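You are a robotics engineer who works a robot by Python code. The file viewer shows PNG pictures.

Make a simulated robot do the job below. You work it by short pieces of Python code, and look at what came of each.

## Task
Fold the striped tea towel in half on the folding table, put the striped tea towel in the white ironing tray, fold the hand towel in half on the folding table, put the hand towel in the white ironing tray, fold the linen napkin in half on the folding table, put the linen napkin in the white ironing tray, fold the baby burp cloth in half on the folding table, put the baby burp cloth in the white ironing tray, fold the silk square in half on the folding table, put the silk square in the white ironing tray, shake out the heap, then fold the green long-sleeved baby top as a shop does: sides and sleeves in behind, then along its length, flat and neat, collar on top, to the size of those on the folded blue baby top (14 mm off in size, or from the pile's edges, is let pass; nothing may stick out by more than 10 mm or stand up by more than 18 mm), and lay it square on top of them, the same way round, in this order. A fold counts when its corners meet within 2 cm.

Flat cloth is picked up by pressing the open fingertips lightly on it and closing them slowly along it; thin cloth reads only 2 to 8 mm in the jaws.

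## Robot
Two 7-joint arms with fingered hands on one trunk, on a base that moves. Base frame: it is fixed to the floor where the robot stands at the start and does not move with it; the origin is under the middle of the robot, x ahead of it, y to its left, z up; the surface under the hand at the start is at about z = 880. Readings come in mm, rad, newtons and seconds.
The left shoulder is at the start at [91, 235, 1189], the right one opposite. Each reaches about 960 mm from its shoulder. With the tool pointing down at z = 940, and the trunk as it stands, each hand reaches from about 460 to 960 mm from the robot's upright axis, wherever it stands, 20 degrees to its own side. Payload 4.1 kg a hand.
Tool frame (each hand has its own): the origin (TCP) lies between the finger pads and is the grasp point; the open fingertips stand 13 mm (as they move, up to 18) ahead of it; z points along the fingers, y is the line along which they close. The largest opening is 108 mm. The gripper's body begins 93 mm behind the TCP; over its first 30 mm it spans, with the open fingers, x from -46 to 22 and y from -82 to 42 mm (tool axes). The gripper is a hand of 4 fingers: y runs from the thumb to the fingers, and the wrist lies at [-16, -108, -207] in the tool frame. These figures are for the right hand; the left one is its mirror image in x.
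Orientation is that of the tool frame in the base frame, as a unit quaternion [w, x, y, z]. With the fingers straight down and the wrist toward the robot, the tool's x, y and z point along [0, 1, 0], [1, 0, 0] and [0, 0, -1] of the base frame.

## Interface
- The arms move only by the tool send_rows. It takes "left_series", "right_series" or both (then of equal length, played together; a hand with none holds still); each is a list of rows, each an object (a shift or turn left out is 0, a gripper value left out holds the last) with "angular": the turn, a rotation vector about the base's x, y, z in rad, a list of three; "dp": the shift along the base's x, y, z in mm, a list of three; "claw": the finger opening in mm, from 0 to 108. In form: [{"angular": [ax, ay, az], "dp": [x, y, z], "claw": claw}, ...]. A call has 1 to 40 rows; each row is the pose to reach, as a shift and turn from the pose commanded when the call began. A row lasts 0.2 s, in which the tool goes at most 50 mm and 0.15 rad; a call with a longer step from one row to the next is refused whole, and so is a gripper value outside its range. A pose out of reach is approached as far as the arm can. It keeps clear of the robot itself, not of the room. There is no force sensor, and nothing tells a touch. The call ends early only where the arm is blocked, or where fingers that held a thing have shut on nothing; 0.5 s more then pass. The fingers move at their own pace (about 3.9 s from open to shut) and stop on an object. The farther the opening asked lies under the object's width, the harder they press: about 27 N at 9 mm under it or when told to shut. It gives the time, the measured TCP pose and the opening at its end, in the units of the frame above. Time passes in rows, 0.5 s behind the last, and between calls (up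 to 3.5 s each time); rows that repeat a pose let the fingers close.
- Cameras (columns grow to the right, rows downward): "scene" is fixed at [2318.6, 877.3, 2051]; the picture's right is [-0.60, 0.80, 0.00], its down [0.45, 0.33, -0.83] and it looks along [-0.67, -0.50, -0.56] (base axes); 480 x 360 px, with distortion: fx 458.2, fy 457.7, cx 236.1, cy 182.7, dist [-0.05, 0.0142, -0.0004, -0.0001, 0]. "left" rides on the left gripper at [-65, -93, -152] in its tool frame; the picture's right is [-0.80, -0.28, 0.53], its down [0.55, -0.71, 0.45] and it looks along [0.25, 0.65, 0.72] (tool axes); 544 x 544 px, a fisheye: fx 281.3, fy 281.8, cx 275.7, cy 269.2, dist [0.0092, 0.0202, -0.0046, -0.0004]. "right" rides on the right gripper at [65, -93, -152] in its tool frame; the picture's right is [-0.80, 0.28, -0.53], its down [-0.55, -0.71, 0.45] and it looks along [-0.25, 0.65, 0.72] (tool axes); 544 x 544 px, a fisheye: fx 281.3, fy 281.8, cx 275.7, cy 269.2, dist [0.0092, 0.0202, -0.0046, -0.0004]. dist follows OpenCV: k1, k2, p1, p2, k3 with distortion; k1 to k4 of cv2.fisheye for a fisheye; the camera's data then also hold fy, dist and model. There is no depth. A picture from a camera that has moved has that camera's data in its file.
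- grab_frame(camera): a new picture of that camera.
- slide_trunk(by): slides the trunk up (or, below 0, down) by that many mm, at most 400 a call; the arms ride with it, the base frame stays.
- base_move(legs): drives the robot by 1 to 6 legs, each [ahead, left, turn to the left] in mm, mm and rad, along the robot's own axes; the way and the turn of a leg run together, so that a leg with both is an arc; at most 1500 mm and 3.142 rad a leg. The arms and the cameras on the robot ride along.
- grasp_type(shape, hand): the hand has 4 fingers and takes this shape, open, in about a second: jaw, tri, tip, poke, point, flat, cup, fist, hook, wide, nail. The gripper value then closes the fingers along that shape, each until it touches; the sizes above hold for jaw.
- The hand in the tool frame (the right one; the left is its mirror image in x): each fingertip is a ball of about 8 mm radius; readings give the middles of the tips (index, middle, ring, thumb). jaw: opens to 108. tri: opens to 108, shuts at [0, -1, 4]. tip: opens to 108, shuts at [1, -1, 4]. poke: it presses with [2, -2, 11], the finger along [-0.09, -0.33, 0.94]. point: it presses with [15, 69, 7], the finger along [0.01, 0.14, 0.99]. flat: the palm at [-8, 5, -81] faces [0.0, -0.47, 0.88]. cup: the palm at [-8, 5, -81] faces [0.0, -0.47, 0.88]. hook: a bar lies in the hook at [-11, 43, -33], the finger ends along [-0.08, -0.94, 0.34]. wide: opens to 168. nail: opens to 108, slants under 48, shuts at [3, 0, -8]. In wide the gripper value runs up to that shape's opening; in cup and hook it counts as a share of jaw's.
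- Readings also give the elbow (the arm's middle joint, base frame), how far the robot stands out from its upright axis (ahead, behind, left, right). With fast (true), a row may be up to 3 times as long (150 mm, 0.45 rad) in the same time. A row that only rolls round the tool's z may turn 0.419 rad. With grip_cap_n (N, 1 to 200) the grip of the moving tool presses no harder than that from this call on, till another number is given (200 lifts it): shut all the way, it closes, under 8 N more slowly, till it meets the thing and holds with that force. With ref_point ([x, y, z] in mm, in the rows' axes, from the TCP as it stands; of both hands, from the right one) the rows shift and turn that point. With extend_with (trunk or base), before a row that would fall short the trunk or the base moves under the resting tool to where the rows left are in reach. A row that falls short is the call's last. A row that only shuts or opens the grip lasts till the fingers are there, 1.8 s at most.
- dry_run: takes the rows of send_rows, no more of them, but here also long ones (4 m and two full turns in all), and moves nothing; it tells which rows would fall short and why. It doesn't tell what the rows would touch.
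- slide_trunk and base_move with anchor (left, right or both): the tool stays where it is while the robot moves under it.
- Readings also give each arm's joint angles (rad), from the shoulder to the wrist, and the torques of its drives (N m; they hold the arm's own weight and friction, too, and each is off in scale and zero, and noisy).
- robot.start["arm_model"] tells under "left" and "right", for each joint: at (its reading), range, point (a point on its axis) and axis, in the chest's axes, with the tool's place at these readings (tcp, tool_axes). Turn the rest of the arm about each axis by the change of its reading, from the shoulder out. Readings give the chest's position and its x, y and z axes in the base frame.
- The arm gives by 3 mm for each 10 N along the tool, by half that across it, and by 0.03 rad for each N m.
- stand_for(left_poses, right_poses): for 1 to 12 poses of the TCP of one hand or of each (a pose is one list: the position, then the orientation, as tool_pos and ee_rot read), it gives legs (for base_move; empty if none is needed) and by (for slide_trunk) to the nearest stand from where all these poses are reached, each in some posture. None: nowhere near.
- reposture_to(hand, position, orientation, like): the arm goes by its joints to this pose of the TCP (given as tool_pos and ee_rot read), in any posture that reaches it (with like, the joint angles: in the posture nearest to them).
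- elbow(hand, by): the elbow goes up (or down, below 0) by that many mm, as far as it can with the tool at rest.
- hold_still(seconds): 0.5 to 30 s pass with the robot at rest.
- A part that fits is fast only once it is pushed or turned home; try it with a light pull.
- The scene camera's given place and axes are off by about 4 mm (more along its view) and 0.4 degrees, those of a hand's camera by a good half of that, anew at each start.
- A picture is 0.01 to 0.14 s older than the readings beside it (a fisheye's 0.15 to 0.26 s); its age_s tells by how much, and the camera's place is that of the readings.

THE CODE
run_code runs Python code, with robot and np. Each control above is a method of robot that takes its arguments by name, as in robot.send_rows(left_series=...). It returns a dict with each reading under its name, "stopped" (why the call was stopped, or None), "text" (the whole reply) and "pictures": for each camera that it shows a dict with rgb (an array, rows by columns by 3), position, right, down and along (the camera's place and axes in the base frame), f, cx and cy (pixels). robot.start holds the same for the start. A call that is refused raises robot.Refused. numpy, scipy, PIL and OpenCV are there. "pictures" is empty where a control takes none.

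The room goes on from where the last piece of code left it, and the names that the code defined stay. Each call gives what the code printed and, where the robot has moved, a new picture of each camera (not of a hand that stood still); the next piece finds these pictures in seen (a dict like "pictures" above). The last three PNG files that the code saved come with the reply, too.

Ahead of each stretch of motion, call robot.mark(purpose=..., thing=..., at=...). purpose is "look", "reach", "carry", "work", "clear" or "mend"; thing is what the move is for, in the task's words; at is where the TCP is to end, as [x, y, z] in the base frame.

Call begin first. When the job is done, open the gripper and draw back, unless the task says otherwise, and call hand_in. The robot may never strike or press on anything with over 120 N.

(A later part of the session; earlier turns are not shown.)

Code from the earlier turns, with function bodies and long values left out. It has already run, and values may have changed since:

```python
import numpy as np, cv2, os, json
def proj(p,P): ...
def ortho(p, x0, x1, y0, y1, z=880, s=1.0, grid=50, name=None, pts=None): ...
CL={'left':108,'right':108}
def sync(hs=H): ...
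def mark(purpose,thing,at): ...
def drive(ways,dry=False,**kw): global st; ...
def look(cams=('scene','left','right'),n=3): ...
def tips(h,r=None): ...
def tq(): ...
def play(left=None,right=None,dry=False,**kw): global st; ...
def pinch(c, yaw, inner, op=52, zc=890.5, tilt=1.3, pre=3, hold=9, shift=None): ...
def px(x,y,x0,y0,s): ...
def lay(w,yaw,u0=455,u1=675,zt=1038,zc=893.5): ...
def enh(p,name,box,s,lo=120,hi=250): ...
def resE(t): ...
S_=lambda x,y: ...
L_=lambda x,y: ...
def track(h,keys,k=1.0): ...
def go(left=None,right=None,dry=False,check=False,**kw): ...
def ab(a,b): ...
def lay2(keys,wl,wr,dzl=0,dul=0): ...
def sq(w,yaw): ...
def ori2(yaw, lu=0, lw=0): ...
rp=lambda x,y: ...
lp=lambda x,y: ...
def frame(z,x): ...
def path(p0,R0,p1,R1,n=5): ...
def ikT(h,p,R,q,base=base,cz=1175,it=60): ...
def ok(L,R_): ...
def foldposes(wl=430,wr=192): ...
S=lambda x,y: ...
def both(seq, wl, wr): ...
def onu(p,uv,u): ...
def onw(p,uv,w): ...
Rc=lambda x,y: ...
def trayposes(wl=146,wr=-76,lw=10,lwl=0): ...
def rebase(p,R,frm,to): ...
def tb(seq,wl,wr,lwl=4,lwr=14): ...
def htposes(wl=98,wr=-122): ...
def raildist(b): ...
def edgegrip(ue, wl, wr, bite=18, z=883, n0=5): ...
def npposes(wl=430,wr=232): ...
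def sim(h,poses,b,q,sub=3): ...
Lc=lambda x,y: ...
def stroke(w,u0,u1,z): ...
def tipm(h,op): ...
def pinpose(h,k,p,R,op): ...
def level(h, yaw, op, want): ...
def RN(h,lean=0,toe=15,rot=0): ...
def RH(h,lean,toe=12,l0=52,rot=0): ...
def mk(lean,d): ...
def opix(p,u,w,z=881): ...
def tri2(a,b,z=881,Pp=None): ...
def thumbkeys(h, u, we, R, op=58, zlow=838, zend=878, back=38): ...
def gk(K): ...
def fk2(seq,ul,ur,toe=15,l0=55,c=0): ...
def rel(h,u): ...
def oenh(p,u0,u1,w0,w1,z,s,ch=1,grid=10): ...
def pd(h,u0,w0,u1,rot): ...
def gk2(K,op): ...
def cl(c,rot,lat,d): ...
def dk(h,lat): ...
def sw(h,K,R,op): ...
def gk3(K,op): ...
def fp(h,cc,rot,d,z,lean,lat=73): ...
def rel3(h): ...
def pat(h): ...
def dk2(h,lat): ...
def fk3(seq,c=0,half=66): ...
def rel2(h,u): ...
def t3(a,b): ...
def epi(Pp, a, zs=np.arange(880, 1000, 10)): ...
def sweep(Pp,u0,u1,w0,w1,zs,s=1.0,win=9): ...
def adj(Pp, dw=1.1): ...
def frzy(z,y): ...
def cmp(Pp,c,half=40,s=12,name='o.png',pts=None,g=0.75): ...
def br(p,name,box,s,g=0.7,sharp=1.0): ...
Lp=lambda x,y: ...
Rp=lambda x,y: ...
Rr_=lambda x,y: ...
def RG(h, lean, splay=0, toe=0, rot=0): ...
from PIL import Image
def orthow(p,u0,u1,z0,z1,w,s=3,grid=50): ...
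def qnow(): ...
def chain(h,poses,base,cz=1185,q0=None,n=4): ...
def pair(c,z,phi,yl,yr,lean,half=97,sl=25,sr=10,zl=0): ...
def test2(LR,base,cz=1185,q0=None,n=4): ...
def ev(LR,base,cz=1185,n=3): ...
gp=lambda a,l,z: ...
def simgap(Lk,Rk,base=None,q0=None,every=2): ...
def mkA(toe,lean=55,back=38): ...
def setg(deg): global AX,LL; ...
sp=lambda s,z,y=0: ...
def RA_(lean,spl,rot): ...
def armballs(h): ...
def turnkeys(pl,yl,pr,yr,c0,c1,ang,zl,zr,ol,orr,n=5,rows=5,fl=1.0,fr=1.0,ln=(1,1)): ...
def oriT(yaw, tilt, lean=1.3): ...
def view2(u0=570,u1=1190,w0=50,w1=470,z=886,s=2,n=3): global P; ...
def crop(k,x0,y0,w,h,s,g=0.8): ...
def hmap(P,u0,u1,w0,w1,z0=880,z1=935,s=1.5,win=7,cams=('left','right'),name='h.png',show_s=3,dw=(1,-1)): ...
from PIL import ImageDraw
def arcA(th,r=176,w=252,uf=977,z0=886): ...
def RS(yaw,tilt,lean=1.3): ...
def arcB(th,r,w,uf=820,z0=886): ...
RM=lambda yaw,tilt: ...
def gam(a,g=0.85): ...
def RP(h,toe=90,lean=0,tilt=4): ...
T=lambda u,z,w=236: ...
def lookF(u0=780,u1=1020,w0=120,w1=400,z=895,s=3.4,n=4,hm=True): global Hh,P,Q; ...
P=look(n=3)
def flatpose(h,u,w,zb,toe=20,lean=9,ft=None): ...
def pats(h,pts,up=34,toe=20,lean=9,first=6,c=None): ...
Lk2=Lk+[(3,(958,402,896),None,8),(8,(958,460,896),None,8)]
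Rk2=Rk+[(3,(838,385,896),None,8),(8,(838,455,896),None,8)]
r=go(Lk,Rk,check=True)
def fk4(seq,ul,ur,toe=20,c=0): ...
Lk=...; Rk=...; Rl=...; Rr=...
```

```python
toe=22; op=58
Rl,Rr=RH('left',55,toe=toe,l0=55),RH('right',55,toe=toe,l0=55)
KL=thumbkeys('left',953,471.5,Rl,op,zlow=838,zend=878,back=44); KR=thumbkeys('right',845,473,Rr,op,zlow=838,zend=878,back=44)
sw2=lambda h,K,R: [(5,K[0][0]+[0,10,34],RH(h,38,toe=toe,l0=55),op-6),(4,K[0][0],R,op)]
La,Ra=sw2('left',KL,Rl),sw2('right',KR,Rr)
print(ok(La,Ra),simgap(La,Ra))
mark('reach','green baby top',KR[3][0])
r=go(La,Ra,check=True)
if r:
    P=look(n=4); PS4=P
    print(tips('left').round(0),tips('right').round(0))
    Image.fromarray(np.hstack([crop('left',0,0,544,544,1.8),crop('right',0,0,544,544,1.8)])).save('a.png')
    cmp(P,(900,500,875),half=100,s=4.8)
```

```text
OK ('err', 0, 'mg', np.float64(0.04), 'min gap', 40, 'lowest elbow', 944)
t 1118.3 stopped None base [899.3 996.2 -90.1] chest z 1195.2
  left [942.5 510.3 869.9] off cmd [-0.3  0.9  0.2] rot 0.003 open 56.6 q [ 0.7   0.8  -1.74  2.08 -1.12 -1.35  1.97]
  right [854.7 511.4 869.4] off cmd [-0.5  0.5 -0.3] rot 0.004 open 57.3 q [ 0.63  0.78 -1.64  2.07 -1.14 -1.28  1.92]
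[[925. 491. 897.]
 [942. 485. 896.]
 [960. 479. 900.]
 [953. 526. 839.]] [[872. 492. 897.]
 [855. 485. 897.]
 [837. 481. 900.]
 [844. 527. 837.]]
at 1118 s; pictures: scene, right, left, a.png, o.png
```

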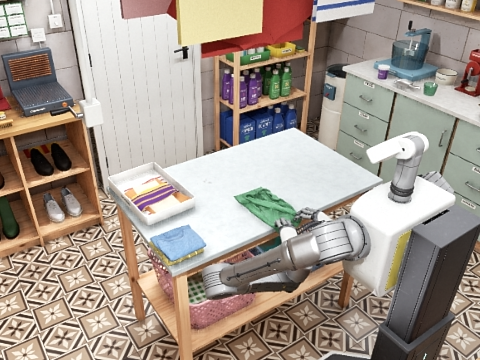

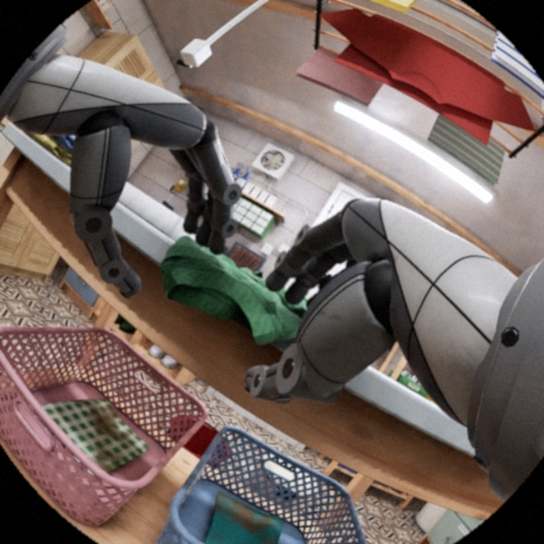

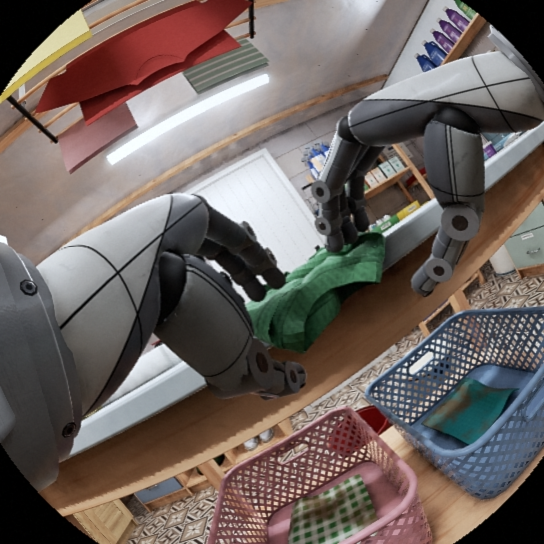

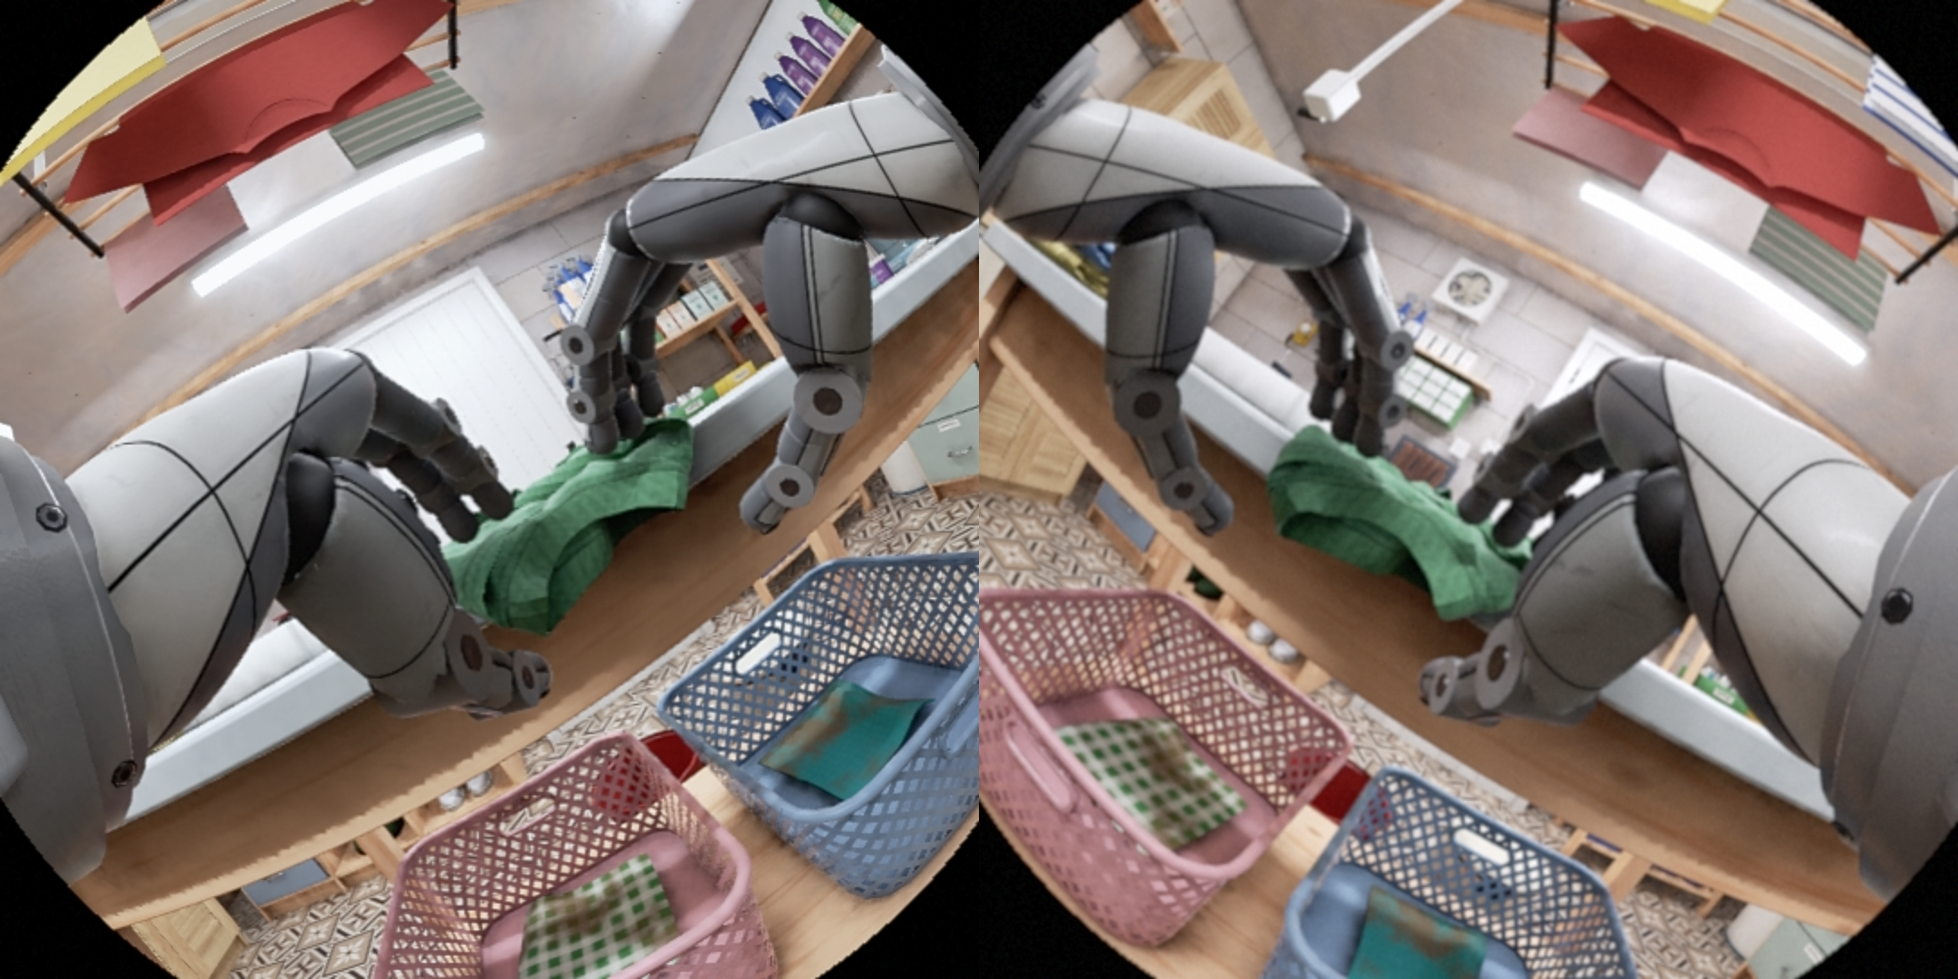

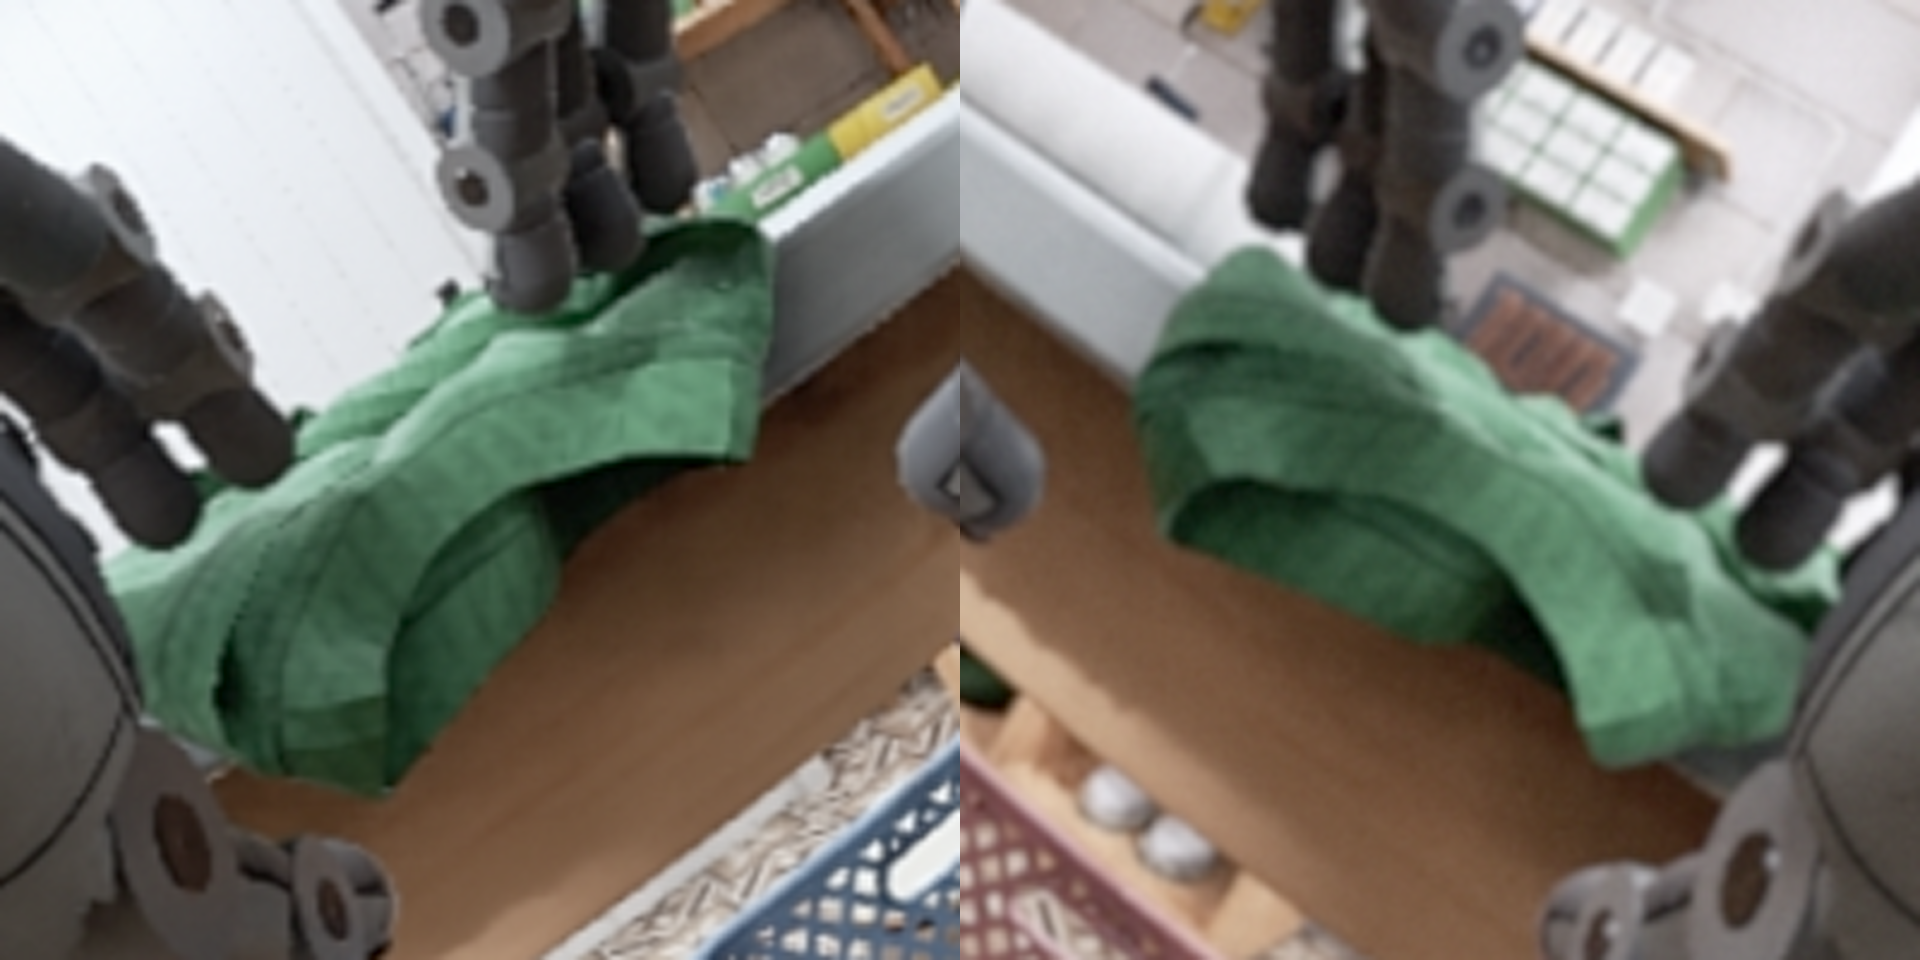

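```python
for nm,a,b in(('B neck',(750,460),(1597,762)),('A fold',(385,793),(1172,540)),('A crease',(385,695),(1215,478)),('kink',(560,580),(1468,643)),('B crease',(728,455),(1580,725)),('B seam',(755,365),(1690,750))):
    print(nm,t3(a,b))
def front(p,w,u0=815,u1=985,z0=835,z1=915,s=11):
    U,Z=np.meshgrid(u1-(np.arange(int((u1-u0)*s))+.5)/s,z1-(np.arange(int((z1-z0)*s))+.5)/s)
    uv=proj(p,np.stack([U,np.full_like(U,w),Z],-1)).astype(np.float32)
    im=gam(cv2.remap(np.ascontiguousarray(p['rgb']),uv[...,0],uv[...,1],cv2.INTER_CUBIC),0.6)
    I=Image.fromarray(im); D=ImageDraw.Draw(I,'RGBA')
    for u in range(int(np.ceil(u0/20))*20,u1,20): D.line([((u1-u)*s,0),((u1-u)*s,im.shape[0])],fill=(0,0,0,50)); D.text(((u1-u)*s+2,2),str(u),fill=(255,0,0,255))
    for z in range(int(np.ceil(z0/10))*10,z1,10): D.line([(0,(z1-z)*s),(im.shape[1],(z1-z)*s)],fill=(0,0,0,50)); D.text((2,(z1-z)*s),str(z),fill=(0,0,255,255))
    return np.array(I)
P=look(n=8)
Image.fromarray(np.vstack([front(P[k],497,s=10) for k in('left','right')])).save('a.png')
print([np.round(P[k]['position']) for k in('left','right')])
```

```text
B neck (array([858.1, 492.9, 852.8]), 0.6)
A fold (array([937.2, 489.5, 842.2]), 0.4)
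A crease (array([930.2, 504.5, 856.9]), 0.5)
kink (array([889.6, 465.9, 852.8]), 0.6)
B crease (array([863. , 497.7, 856.4]), 0.4)
B seam (array([847.2, 491.6, 863.5]), 2.2)
[array([948., 699., 881.]), array([849., 700., 880.])]
at 1118 s; pictures: a.png
```

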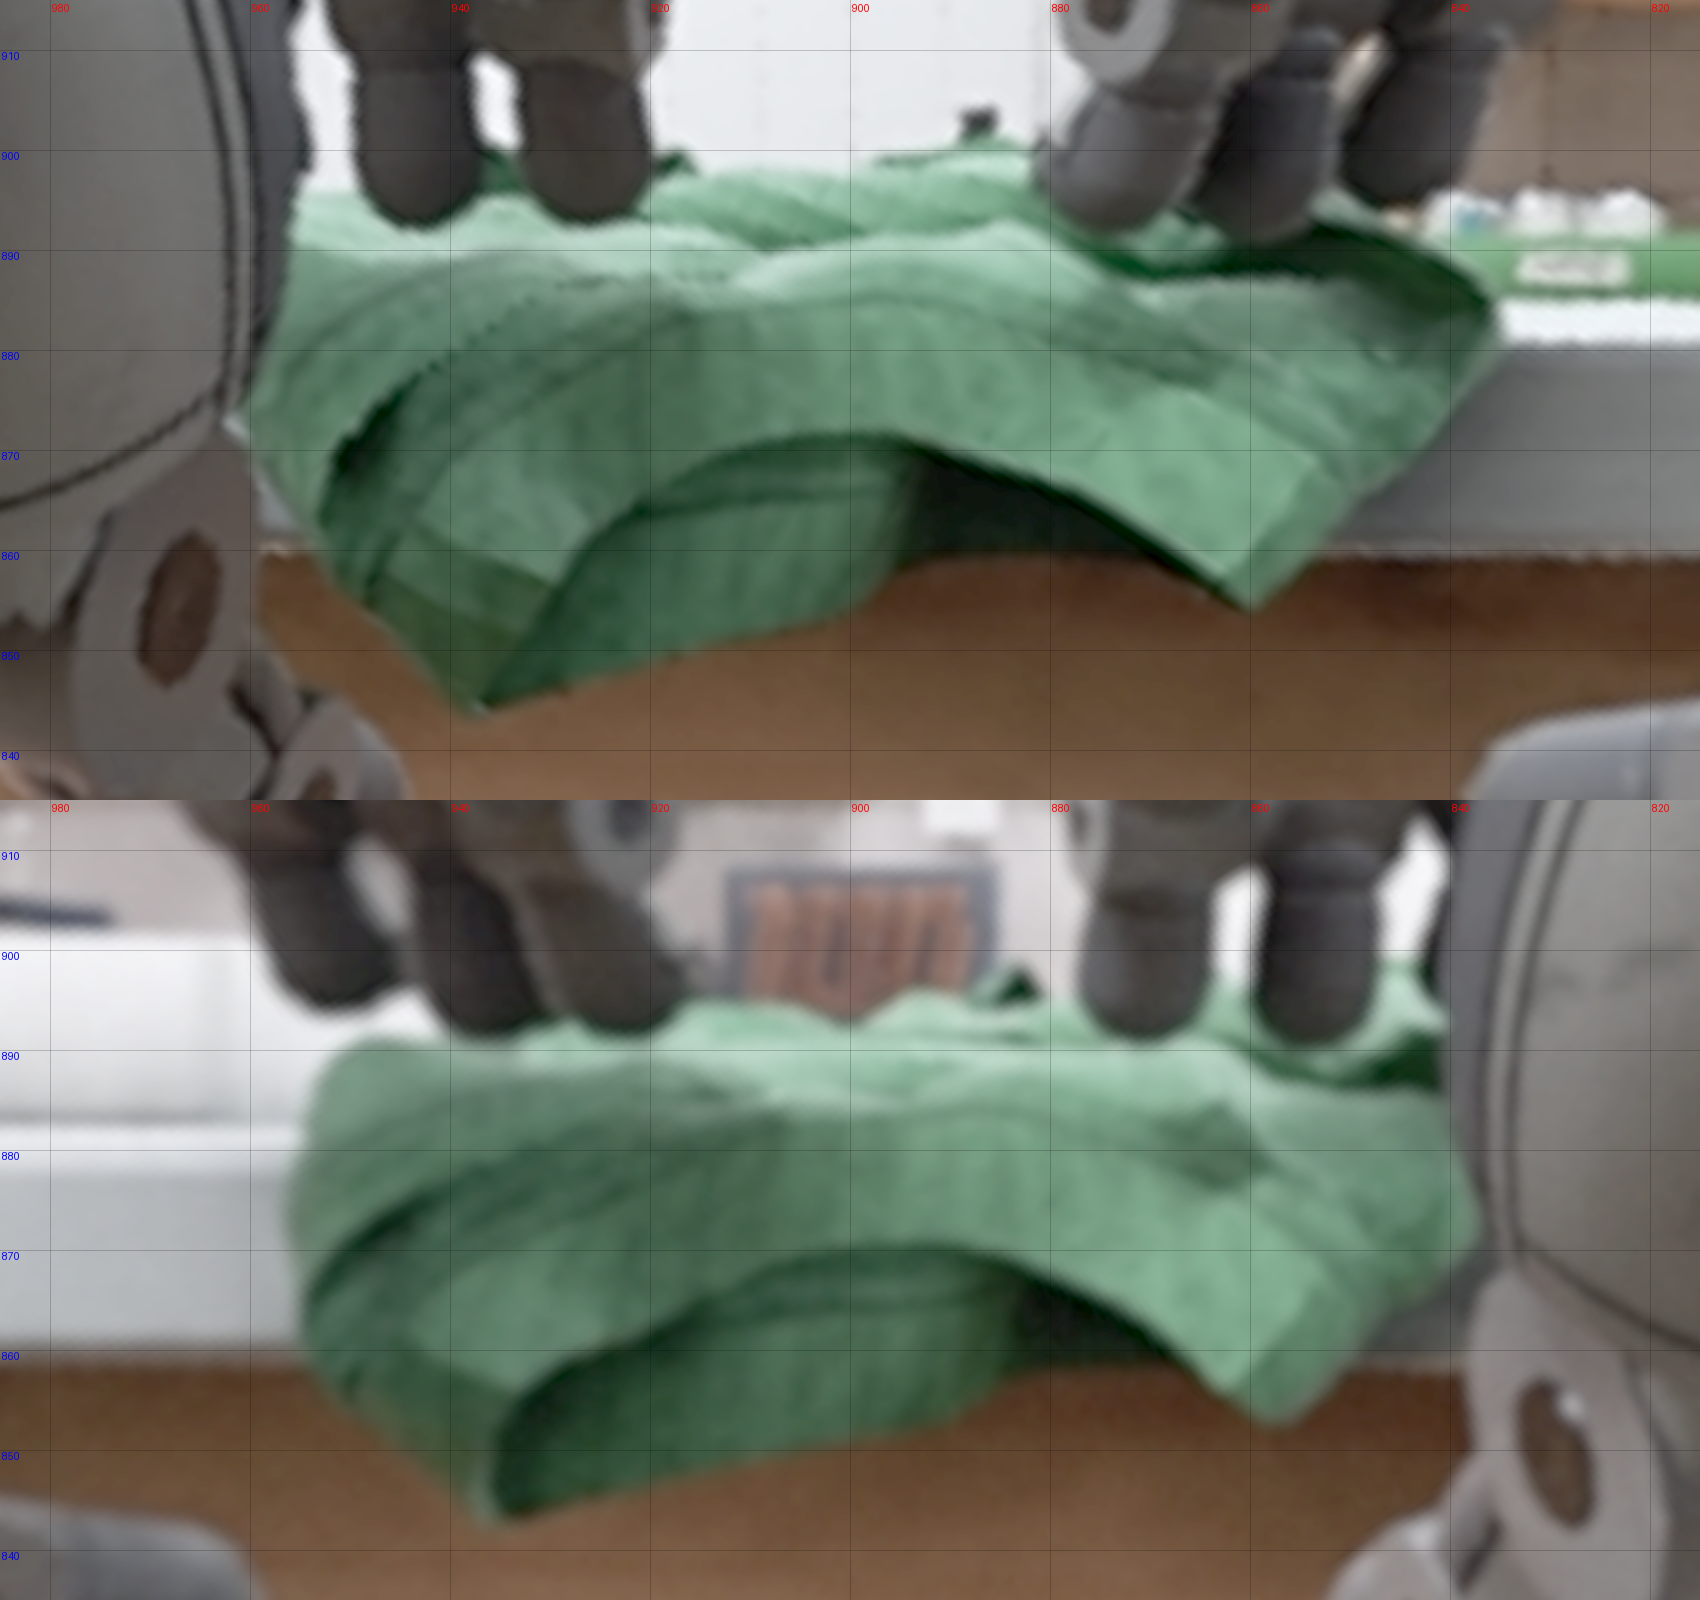

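```python
op=76
KL=thumbkeys('left',949,471.5,Rl,op,zlow=836,zend=878,back=40); KR=thumbkeys('right',849,473,Rr,op,zlow=838,zend=878,back=40)
def gk4(K): return [(4,K[0][0],None,op),(3,K[1][0],None,op),(1,None,None,op),(3,K[2][0],None,op-16),(11,K[3][0],None,0),(3,None,None,0)]
Lk,Rk=gk4(KL),gk4(KR)
print(ok(Lk,Rk),simgap(Lk,Rk))
mark('reach','green baby top',KR[3][0])
r=go(Lk,Rk,check=True,grip_cap_n=12)
if r:
    P=look(n=3)
    print(tips('left').round(0),tips('right').round(0))
    cmp(P,(900,485,885),half=100,s=4.8)
```

```text
OK ('err', 0, 'mg', np.float64(0.42), 'min gap', 26, 'lowest elbow', 946)
t 1124.1 stopped None base [899.3 996.2 -90.1] chest z 1194.7
  left [948.  479.7 888.2] off cmd [-0.9  0.6  1.1] rot 0.004 open 5.3 q [ 0.76  0.84 -1.7   2.08 -1.05 -1.3   1.98]
  right [848.3 481.4 888.6] off cmd [-0.8  0.8  1.5] rot 0.003 open 2.7 q [ 0.67  0.82 -1.59  2.08 -1.08 -1.23  1.93]
[[937. 476. 893.]
 [954. 469. 892.]
 [973. 468. 890.]
 [949. 483. 880.]] [[858. 478. 891.]
 [842. 471. 892.]
 [825. 469. 891.]
 [849. 485. 881.]]
at 1124 s; pictures: scene, right, left, o.png
```

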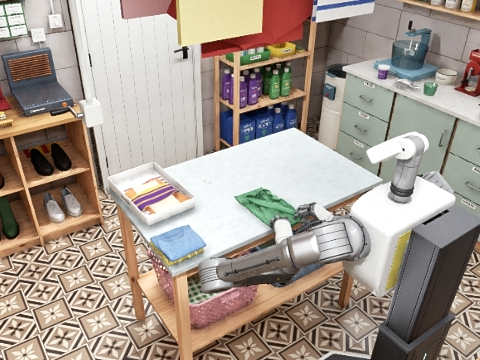

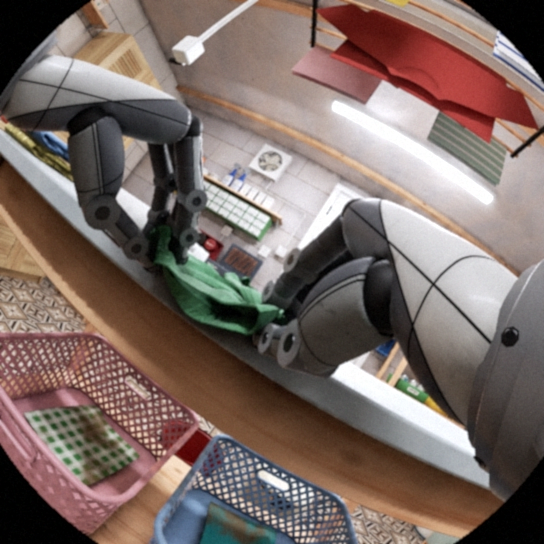

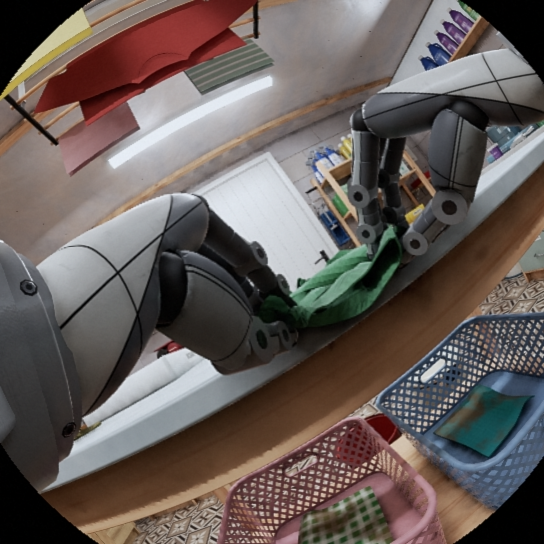

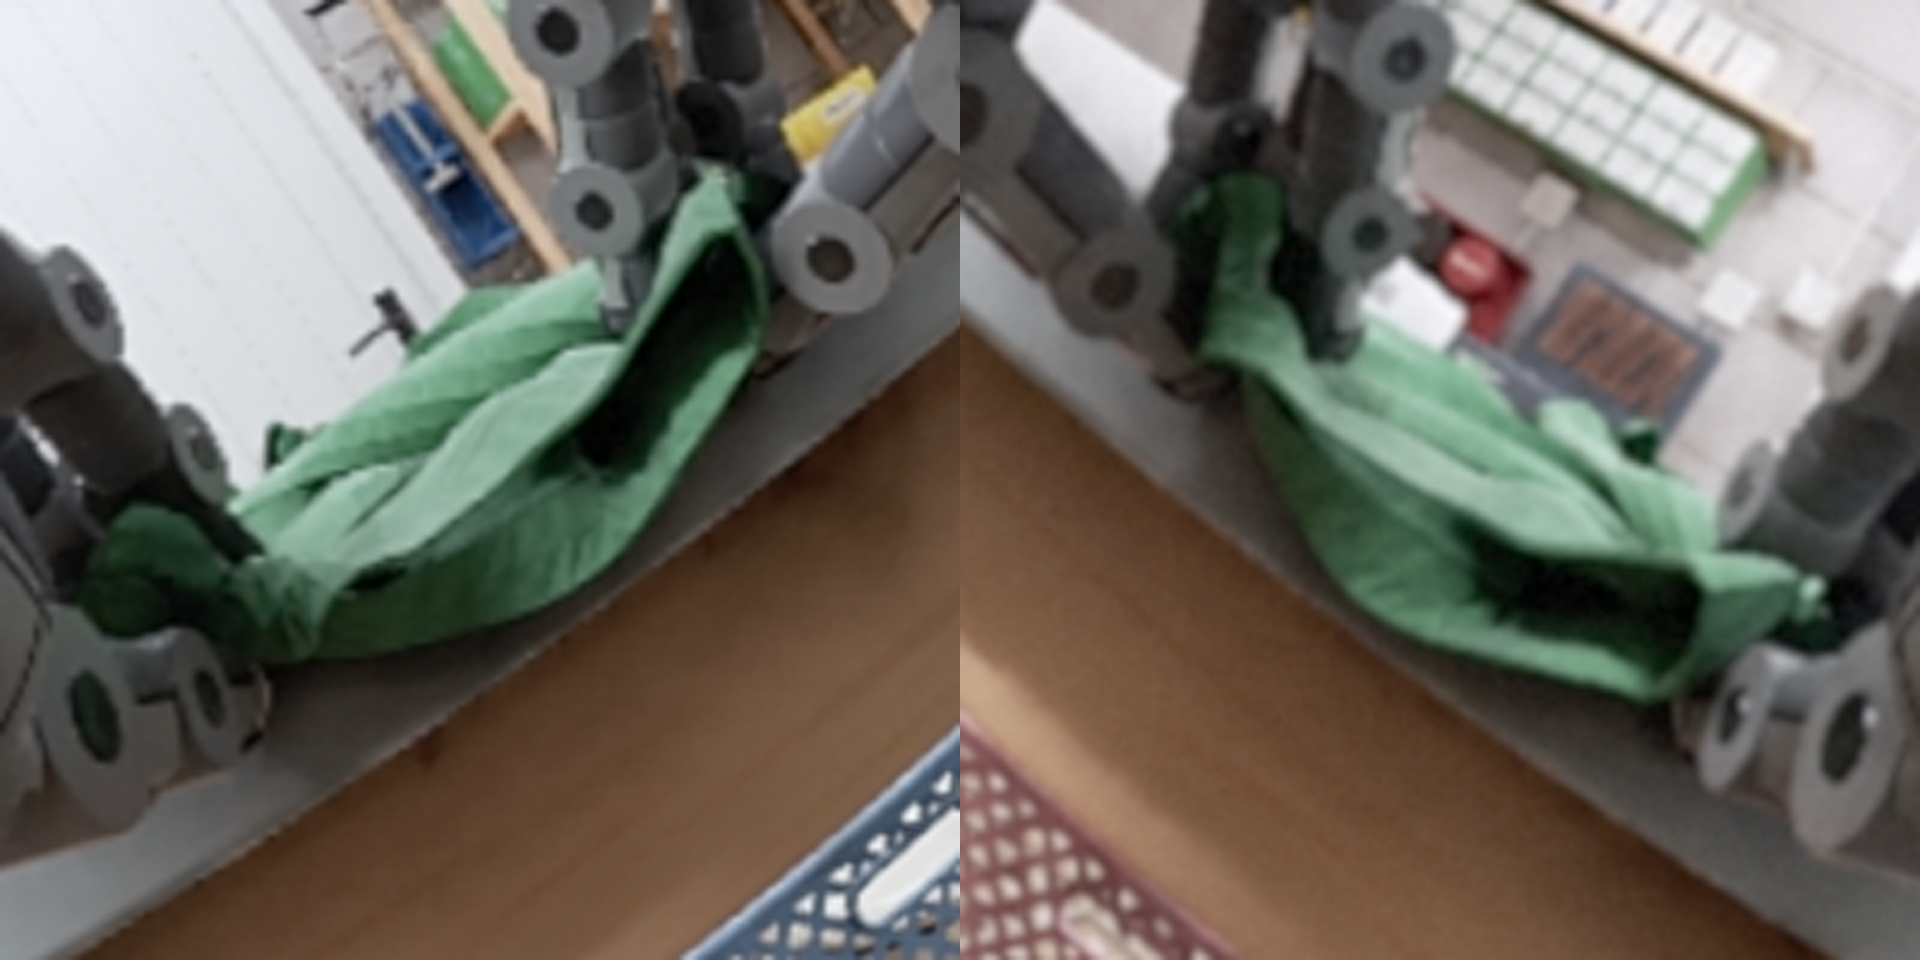

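```python
Lk,Rk=fk4([(3,470,915,48),(3,448,952,35),(3,412,976,20),(3,372,978,4)],952,846,toe=22)
print(ok(Lk,Rk),simgap(Lk,Rk))
mark('work','green baby top',(846,294,928))
r=go(Lk,Rk,check=True)
if r:
    P=look(n=3)
    Image.fromarray(np.hstack([crop('left',0,0,544,544,1.8),crop('right',0,0,544,544,1.8)])).save('a.png')
    Image.fromarray(gam(np.hstack([ortho(P[k],780,1020,170,500,886,2.9,grid=20) for k in('left','right')]))).save('o.png')
    Image.fromarray(np.hstack([crop('scene',215,165,110,80,8),gam(ortho(P['scene'],780,1020,170,500,886,640/240,grid=20))[:640]])).save('b.png')
```

```text
OK ('err', 0, 'mg', np.float64(0.17), 'min gap', 55, 'lowest elbow', 973)
t 1127.2 stopped None base [899.2 996.3 -90.1] chest z 1199.0
  left [951.6 372.6 978.7] off cmd [-0.4  0.6  0.7] rot 0.005 open 2.8 q [ 1.34  1.02 -1.53  2.16  0.61 -0.88  1.7 ]
  right [845.3 373.  979.1] off cmd [-0.7  1.   1.1] rot 0.006 open 2.4 q [ 1.26  0.98 -1.42  2.16  0.63 -0.95  1.63]
at 1127 s; pictures: scene, right, left, a.png, o.png, b.png
```

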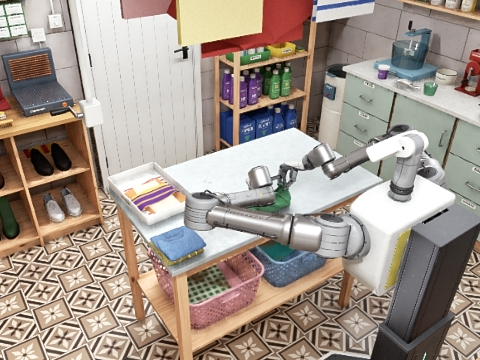

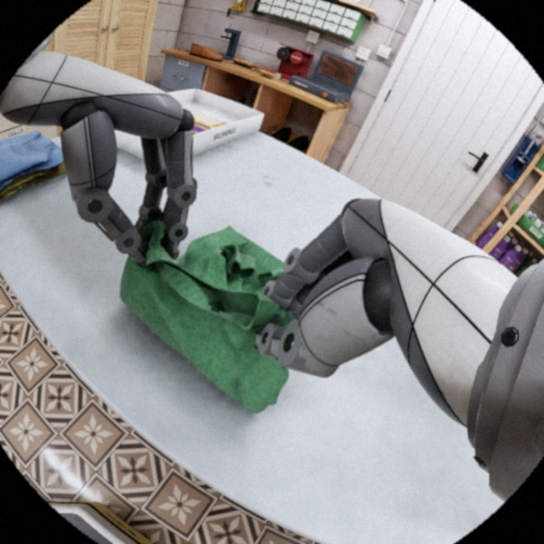

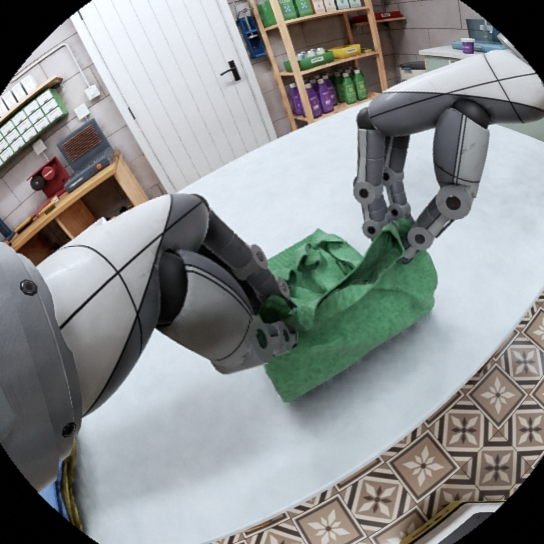

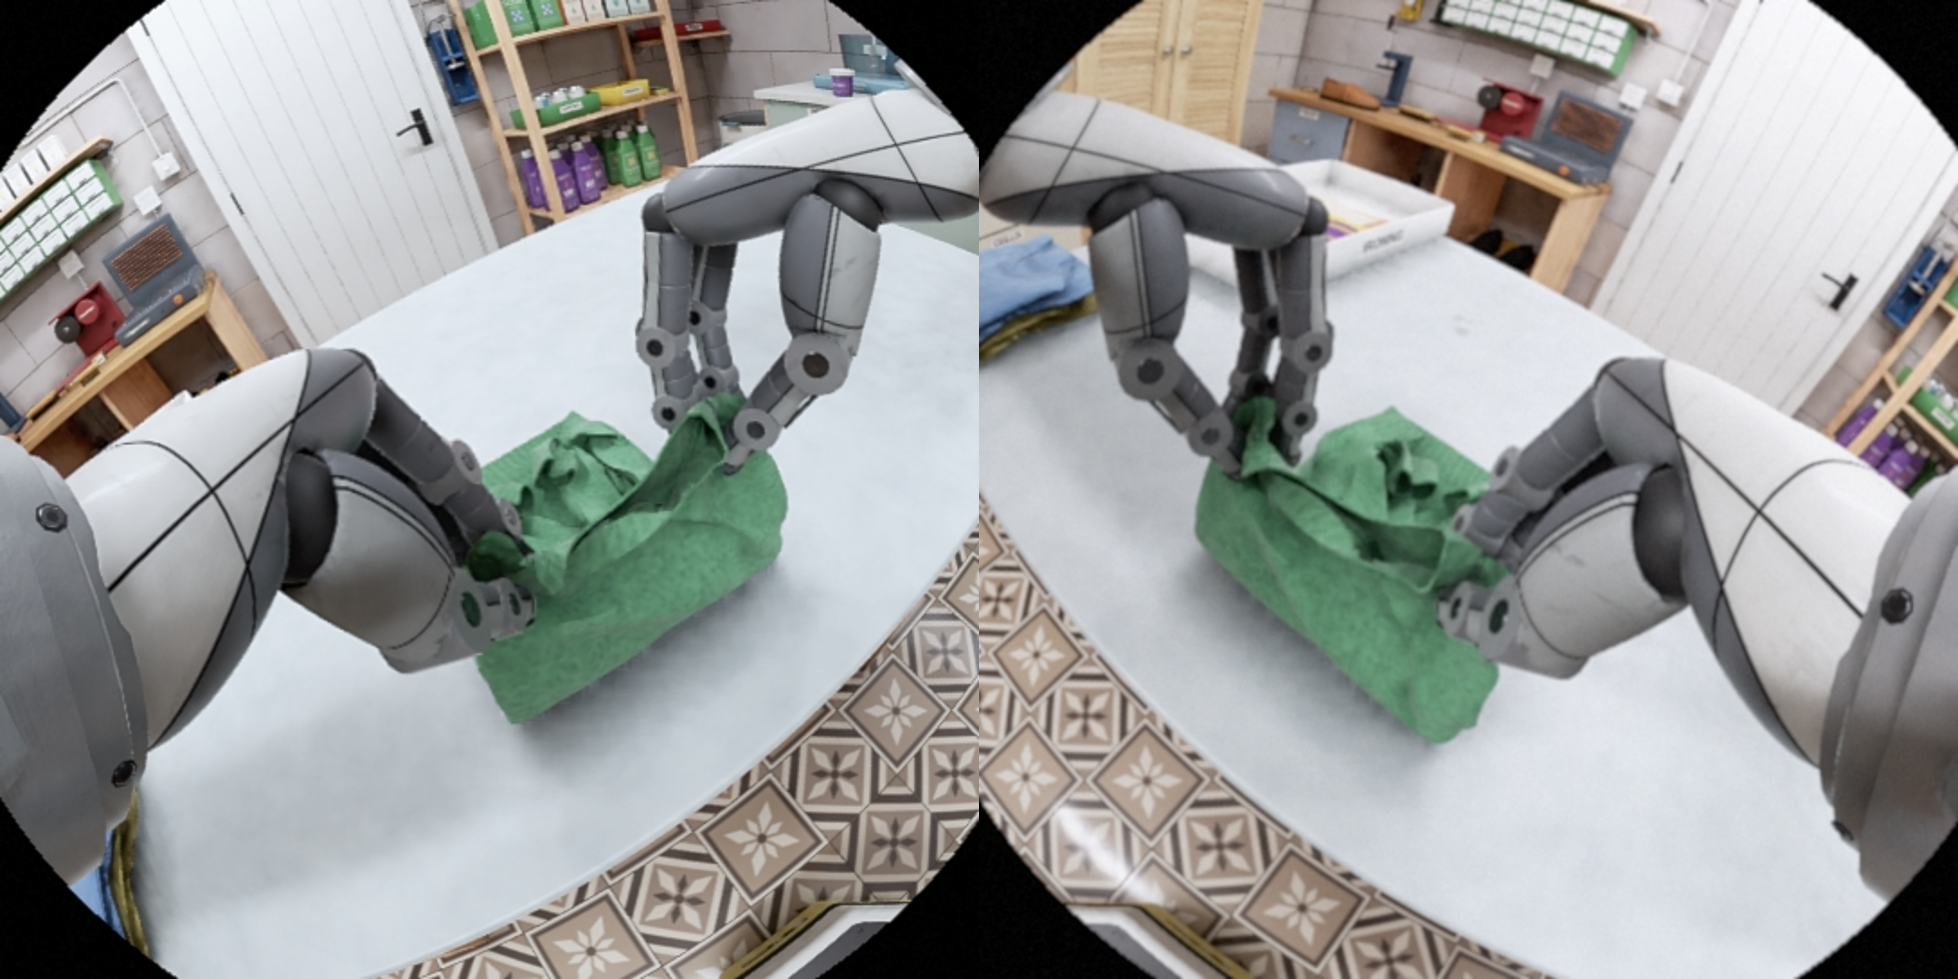

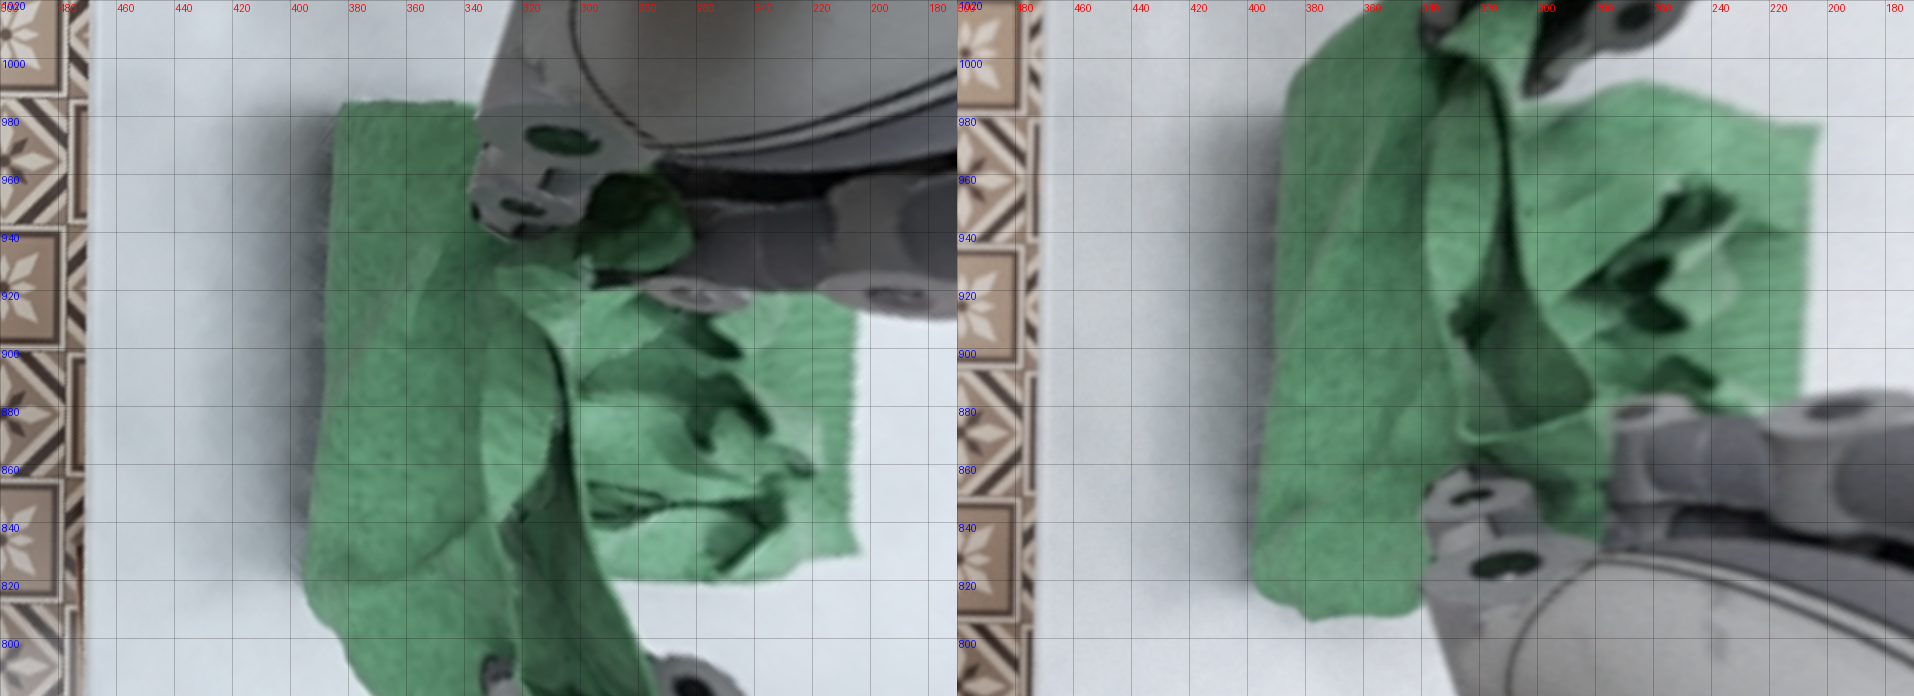

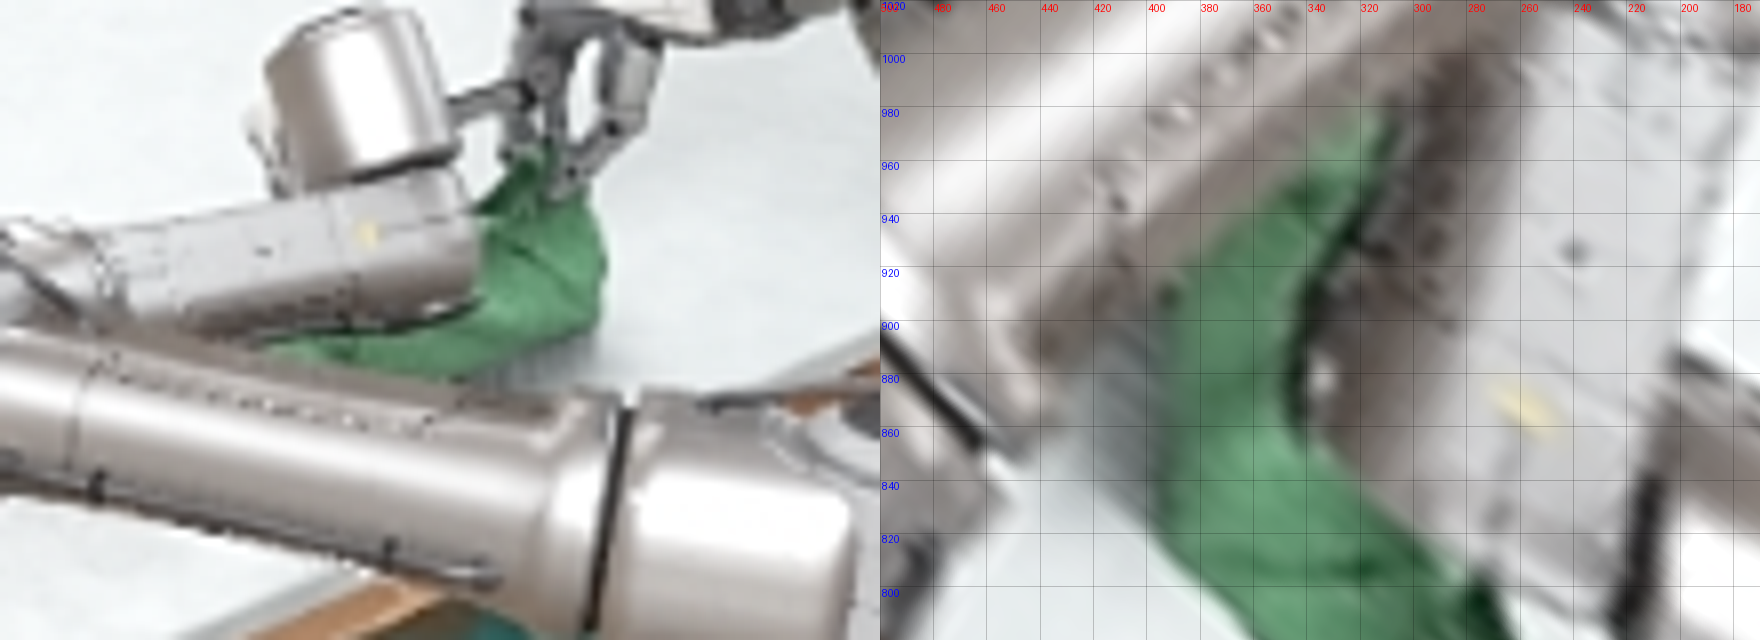

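```python
Lk,Rk=fk4([(3,335,968,-10),(4,302,948,-24)],953,845,toe=22)
print(ok(Lk,Rk),simgap(Lk,Rk))
r=go(Lk,Rk,check=True)
if r:
    P=look(n=3)
    Image.fromarray(np.hstack([crop('left',0,0,544,544,1.8),crop('right',0,0,544,544,1.8)])).save('a.png')
    Image.fromarray(gam(np.hstack([ortho(P[k],780,1020,160,440,898,3.4,grid=20) for k in('left','right')]))).save('o.png')
    print([np.round(P[k]['position']) for k in('left','right')])
    Image.fromarray(crop('scene',215,165,110,80,8)).save('b.png')
```

```text
OK ('err', 0, 'mg', np.float64(0.42), 'min gap', 59, 'lowest elbow', 1201)
t 1129.3 stopped None base [899.3 996.2 -90.1] chest z 1195.4
  left [952.1 302.1 948.7] off cmd [-0.9  0.1  0.7] rot 0.005 open 1.2 q [ 1.53  0.82 -1.57  1.6   1.67 -0.85  1.04]
  right [844.5 302.7 948.1] off cmd [-0.5  0.7  0.1] rot 0.007 open 2.4 q [ 1.45  0.79 -1.43  1.59  1.59 -0.94  1.04]
[array([ 957.,  328., 1136.]), array([ 838.,  328., 1136.])]
at 1130 s; pictures: scene, right, left, a.png, o.png, b.png
```

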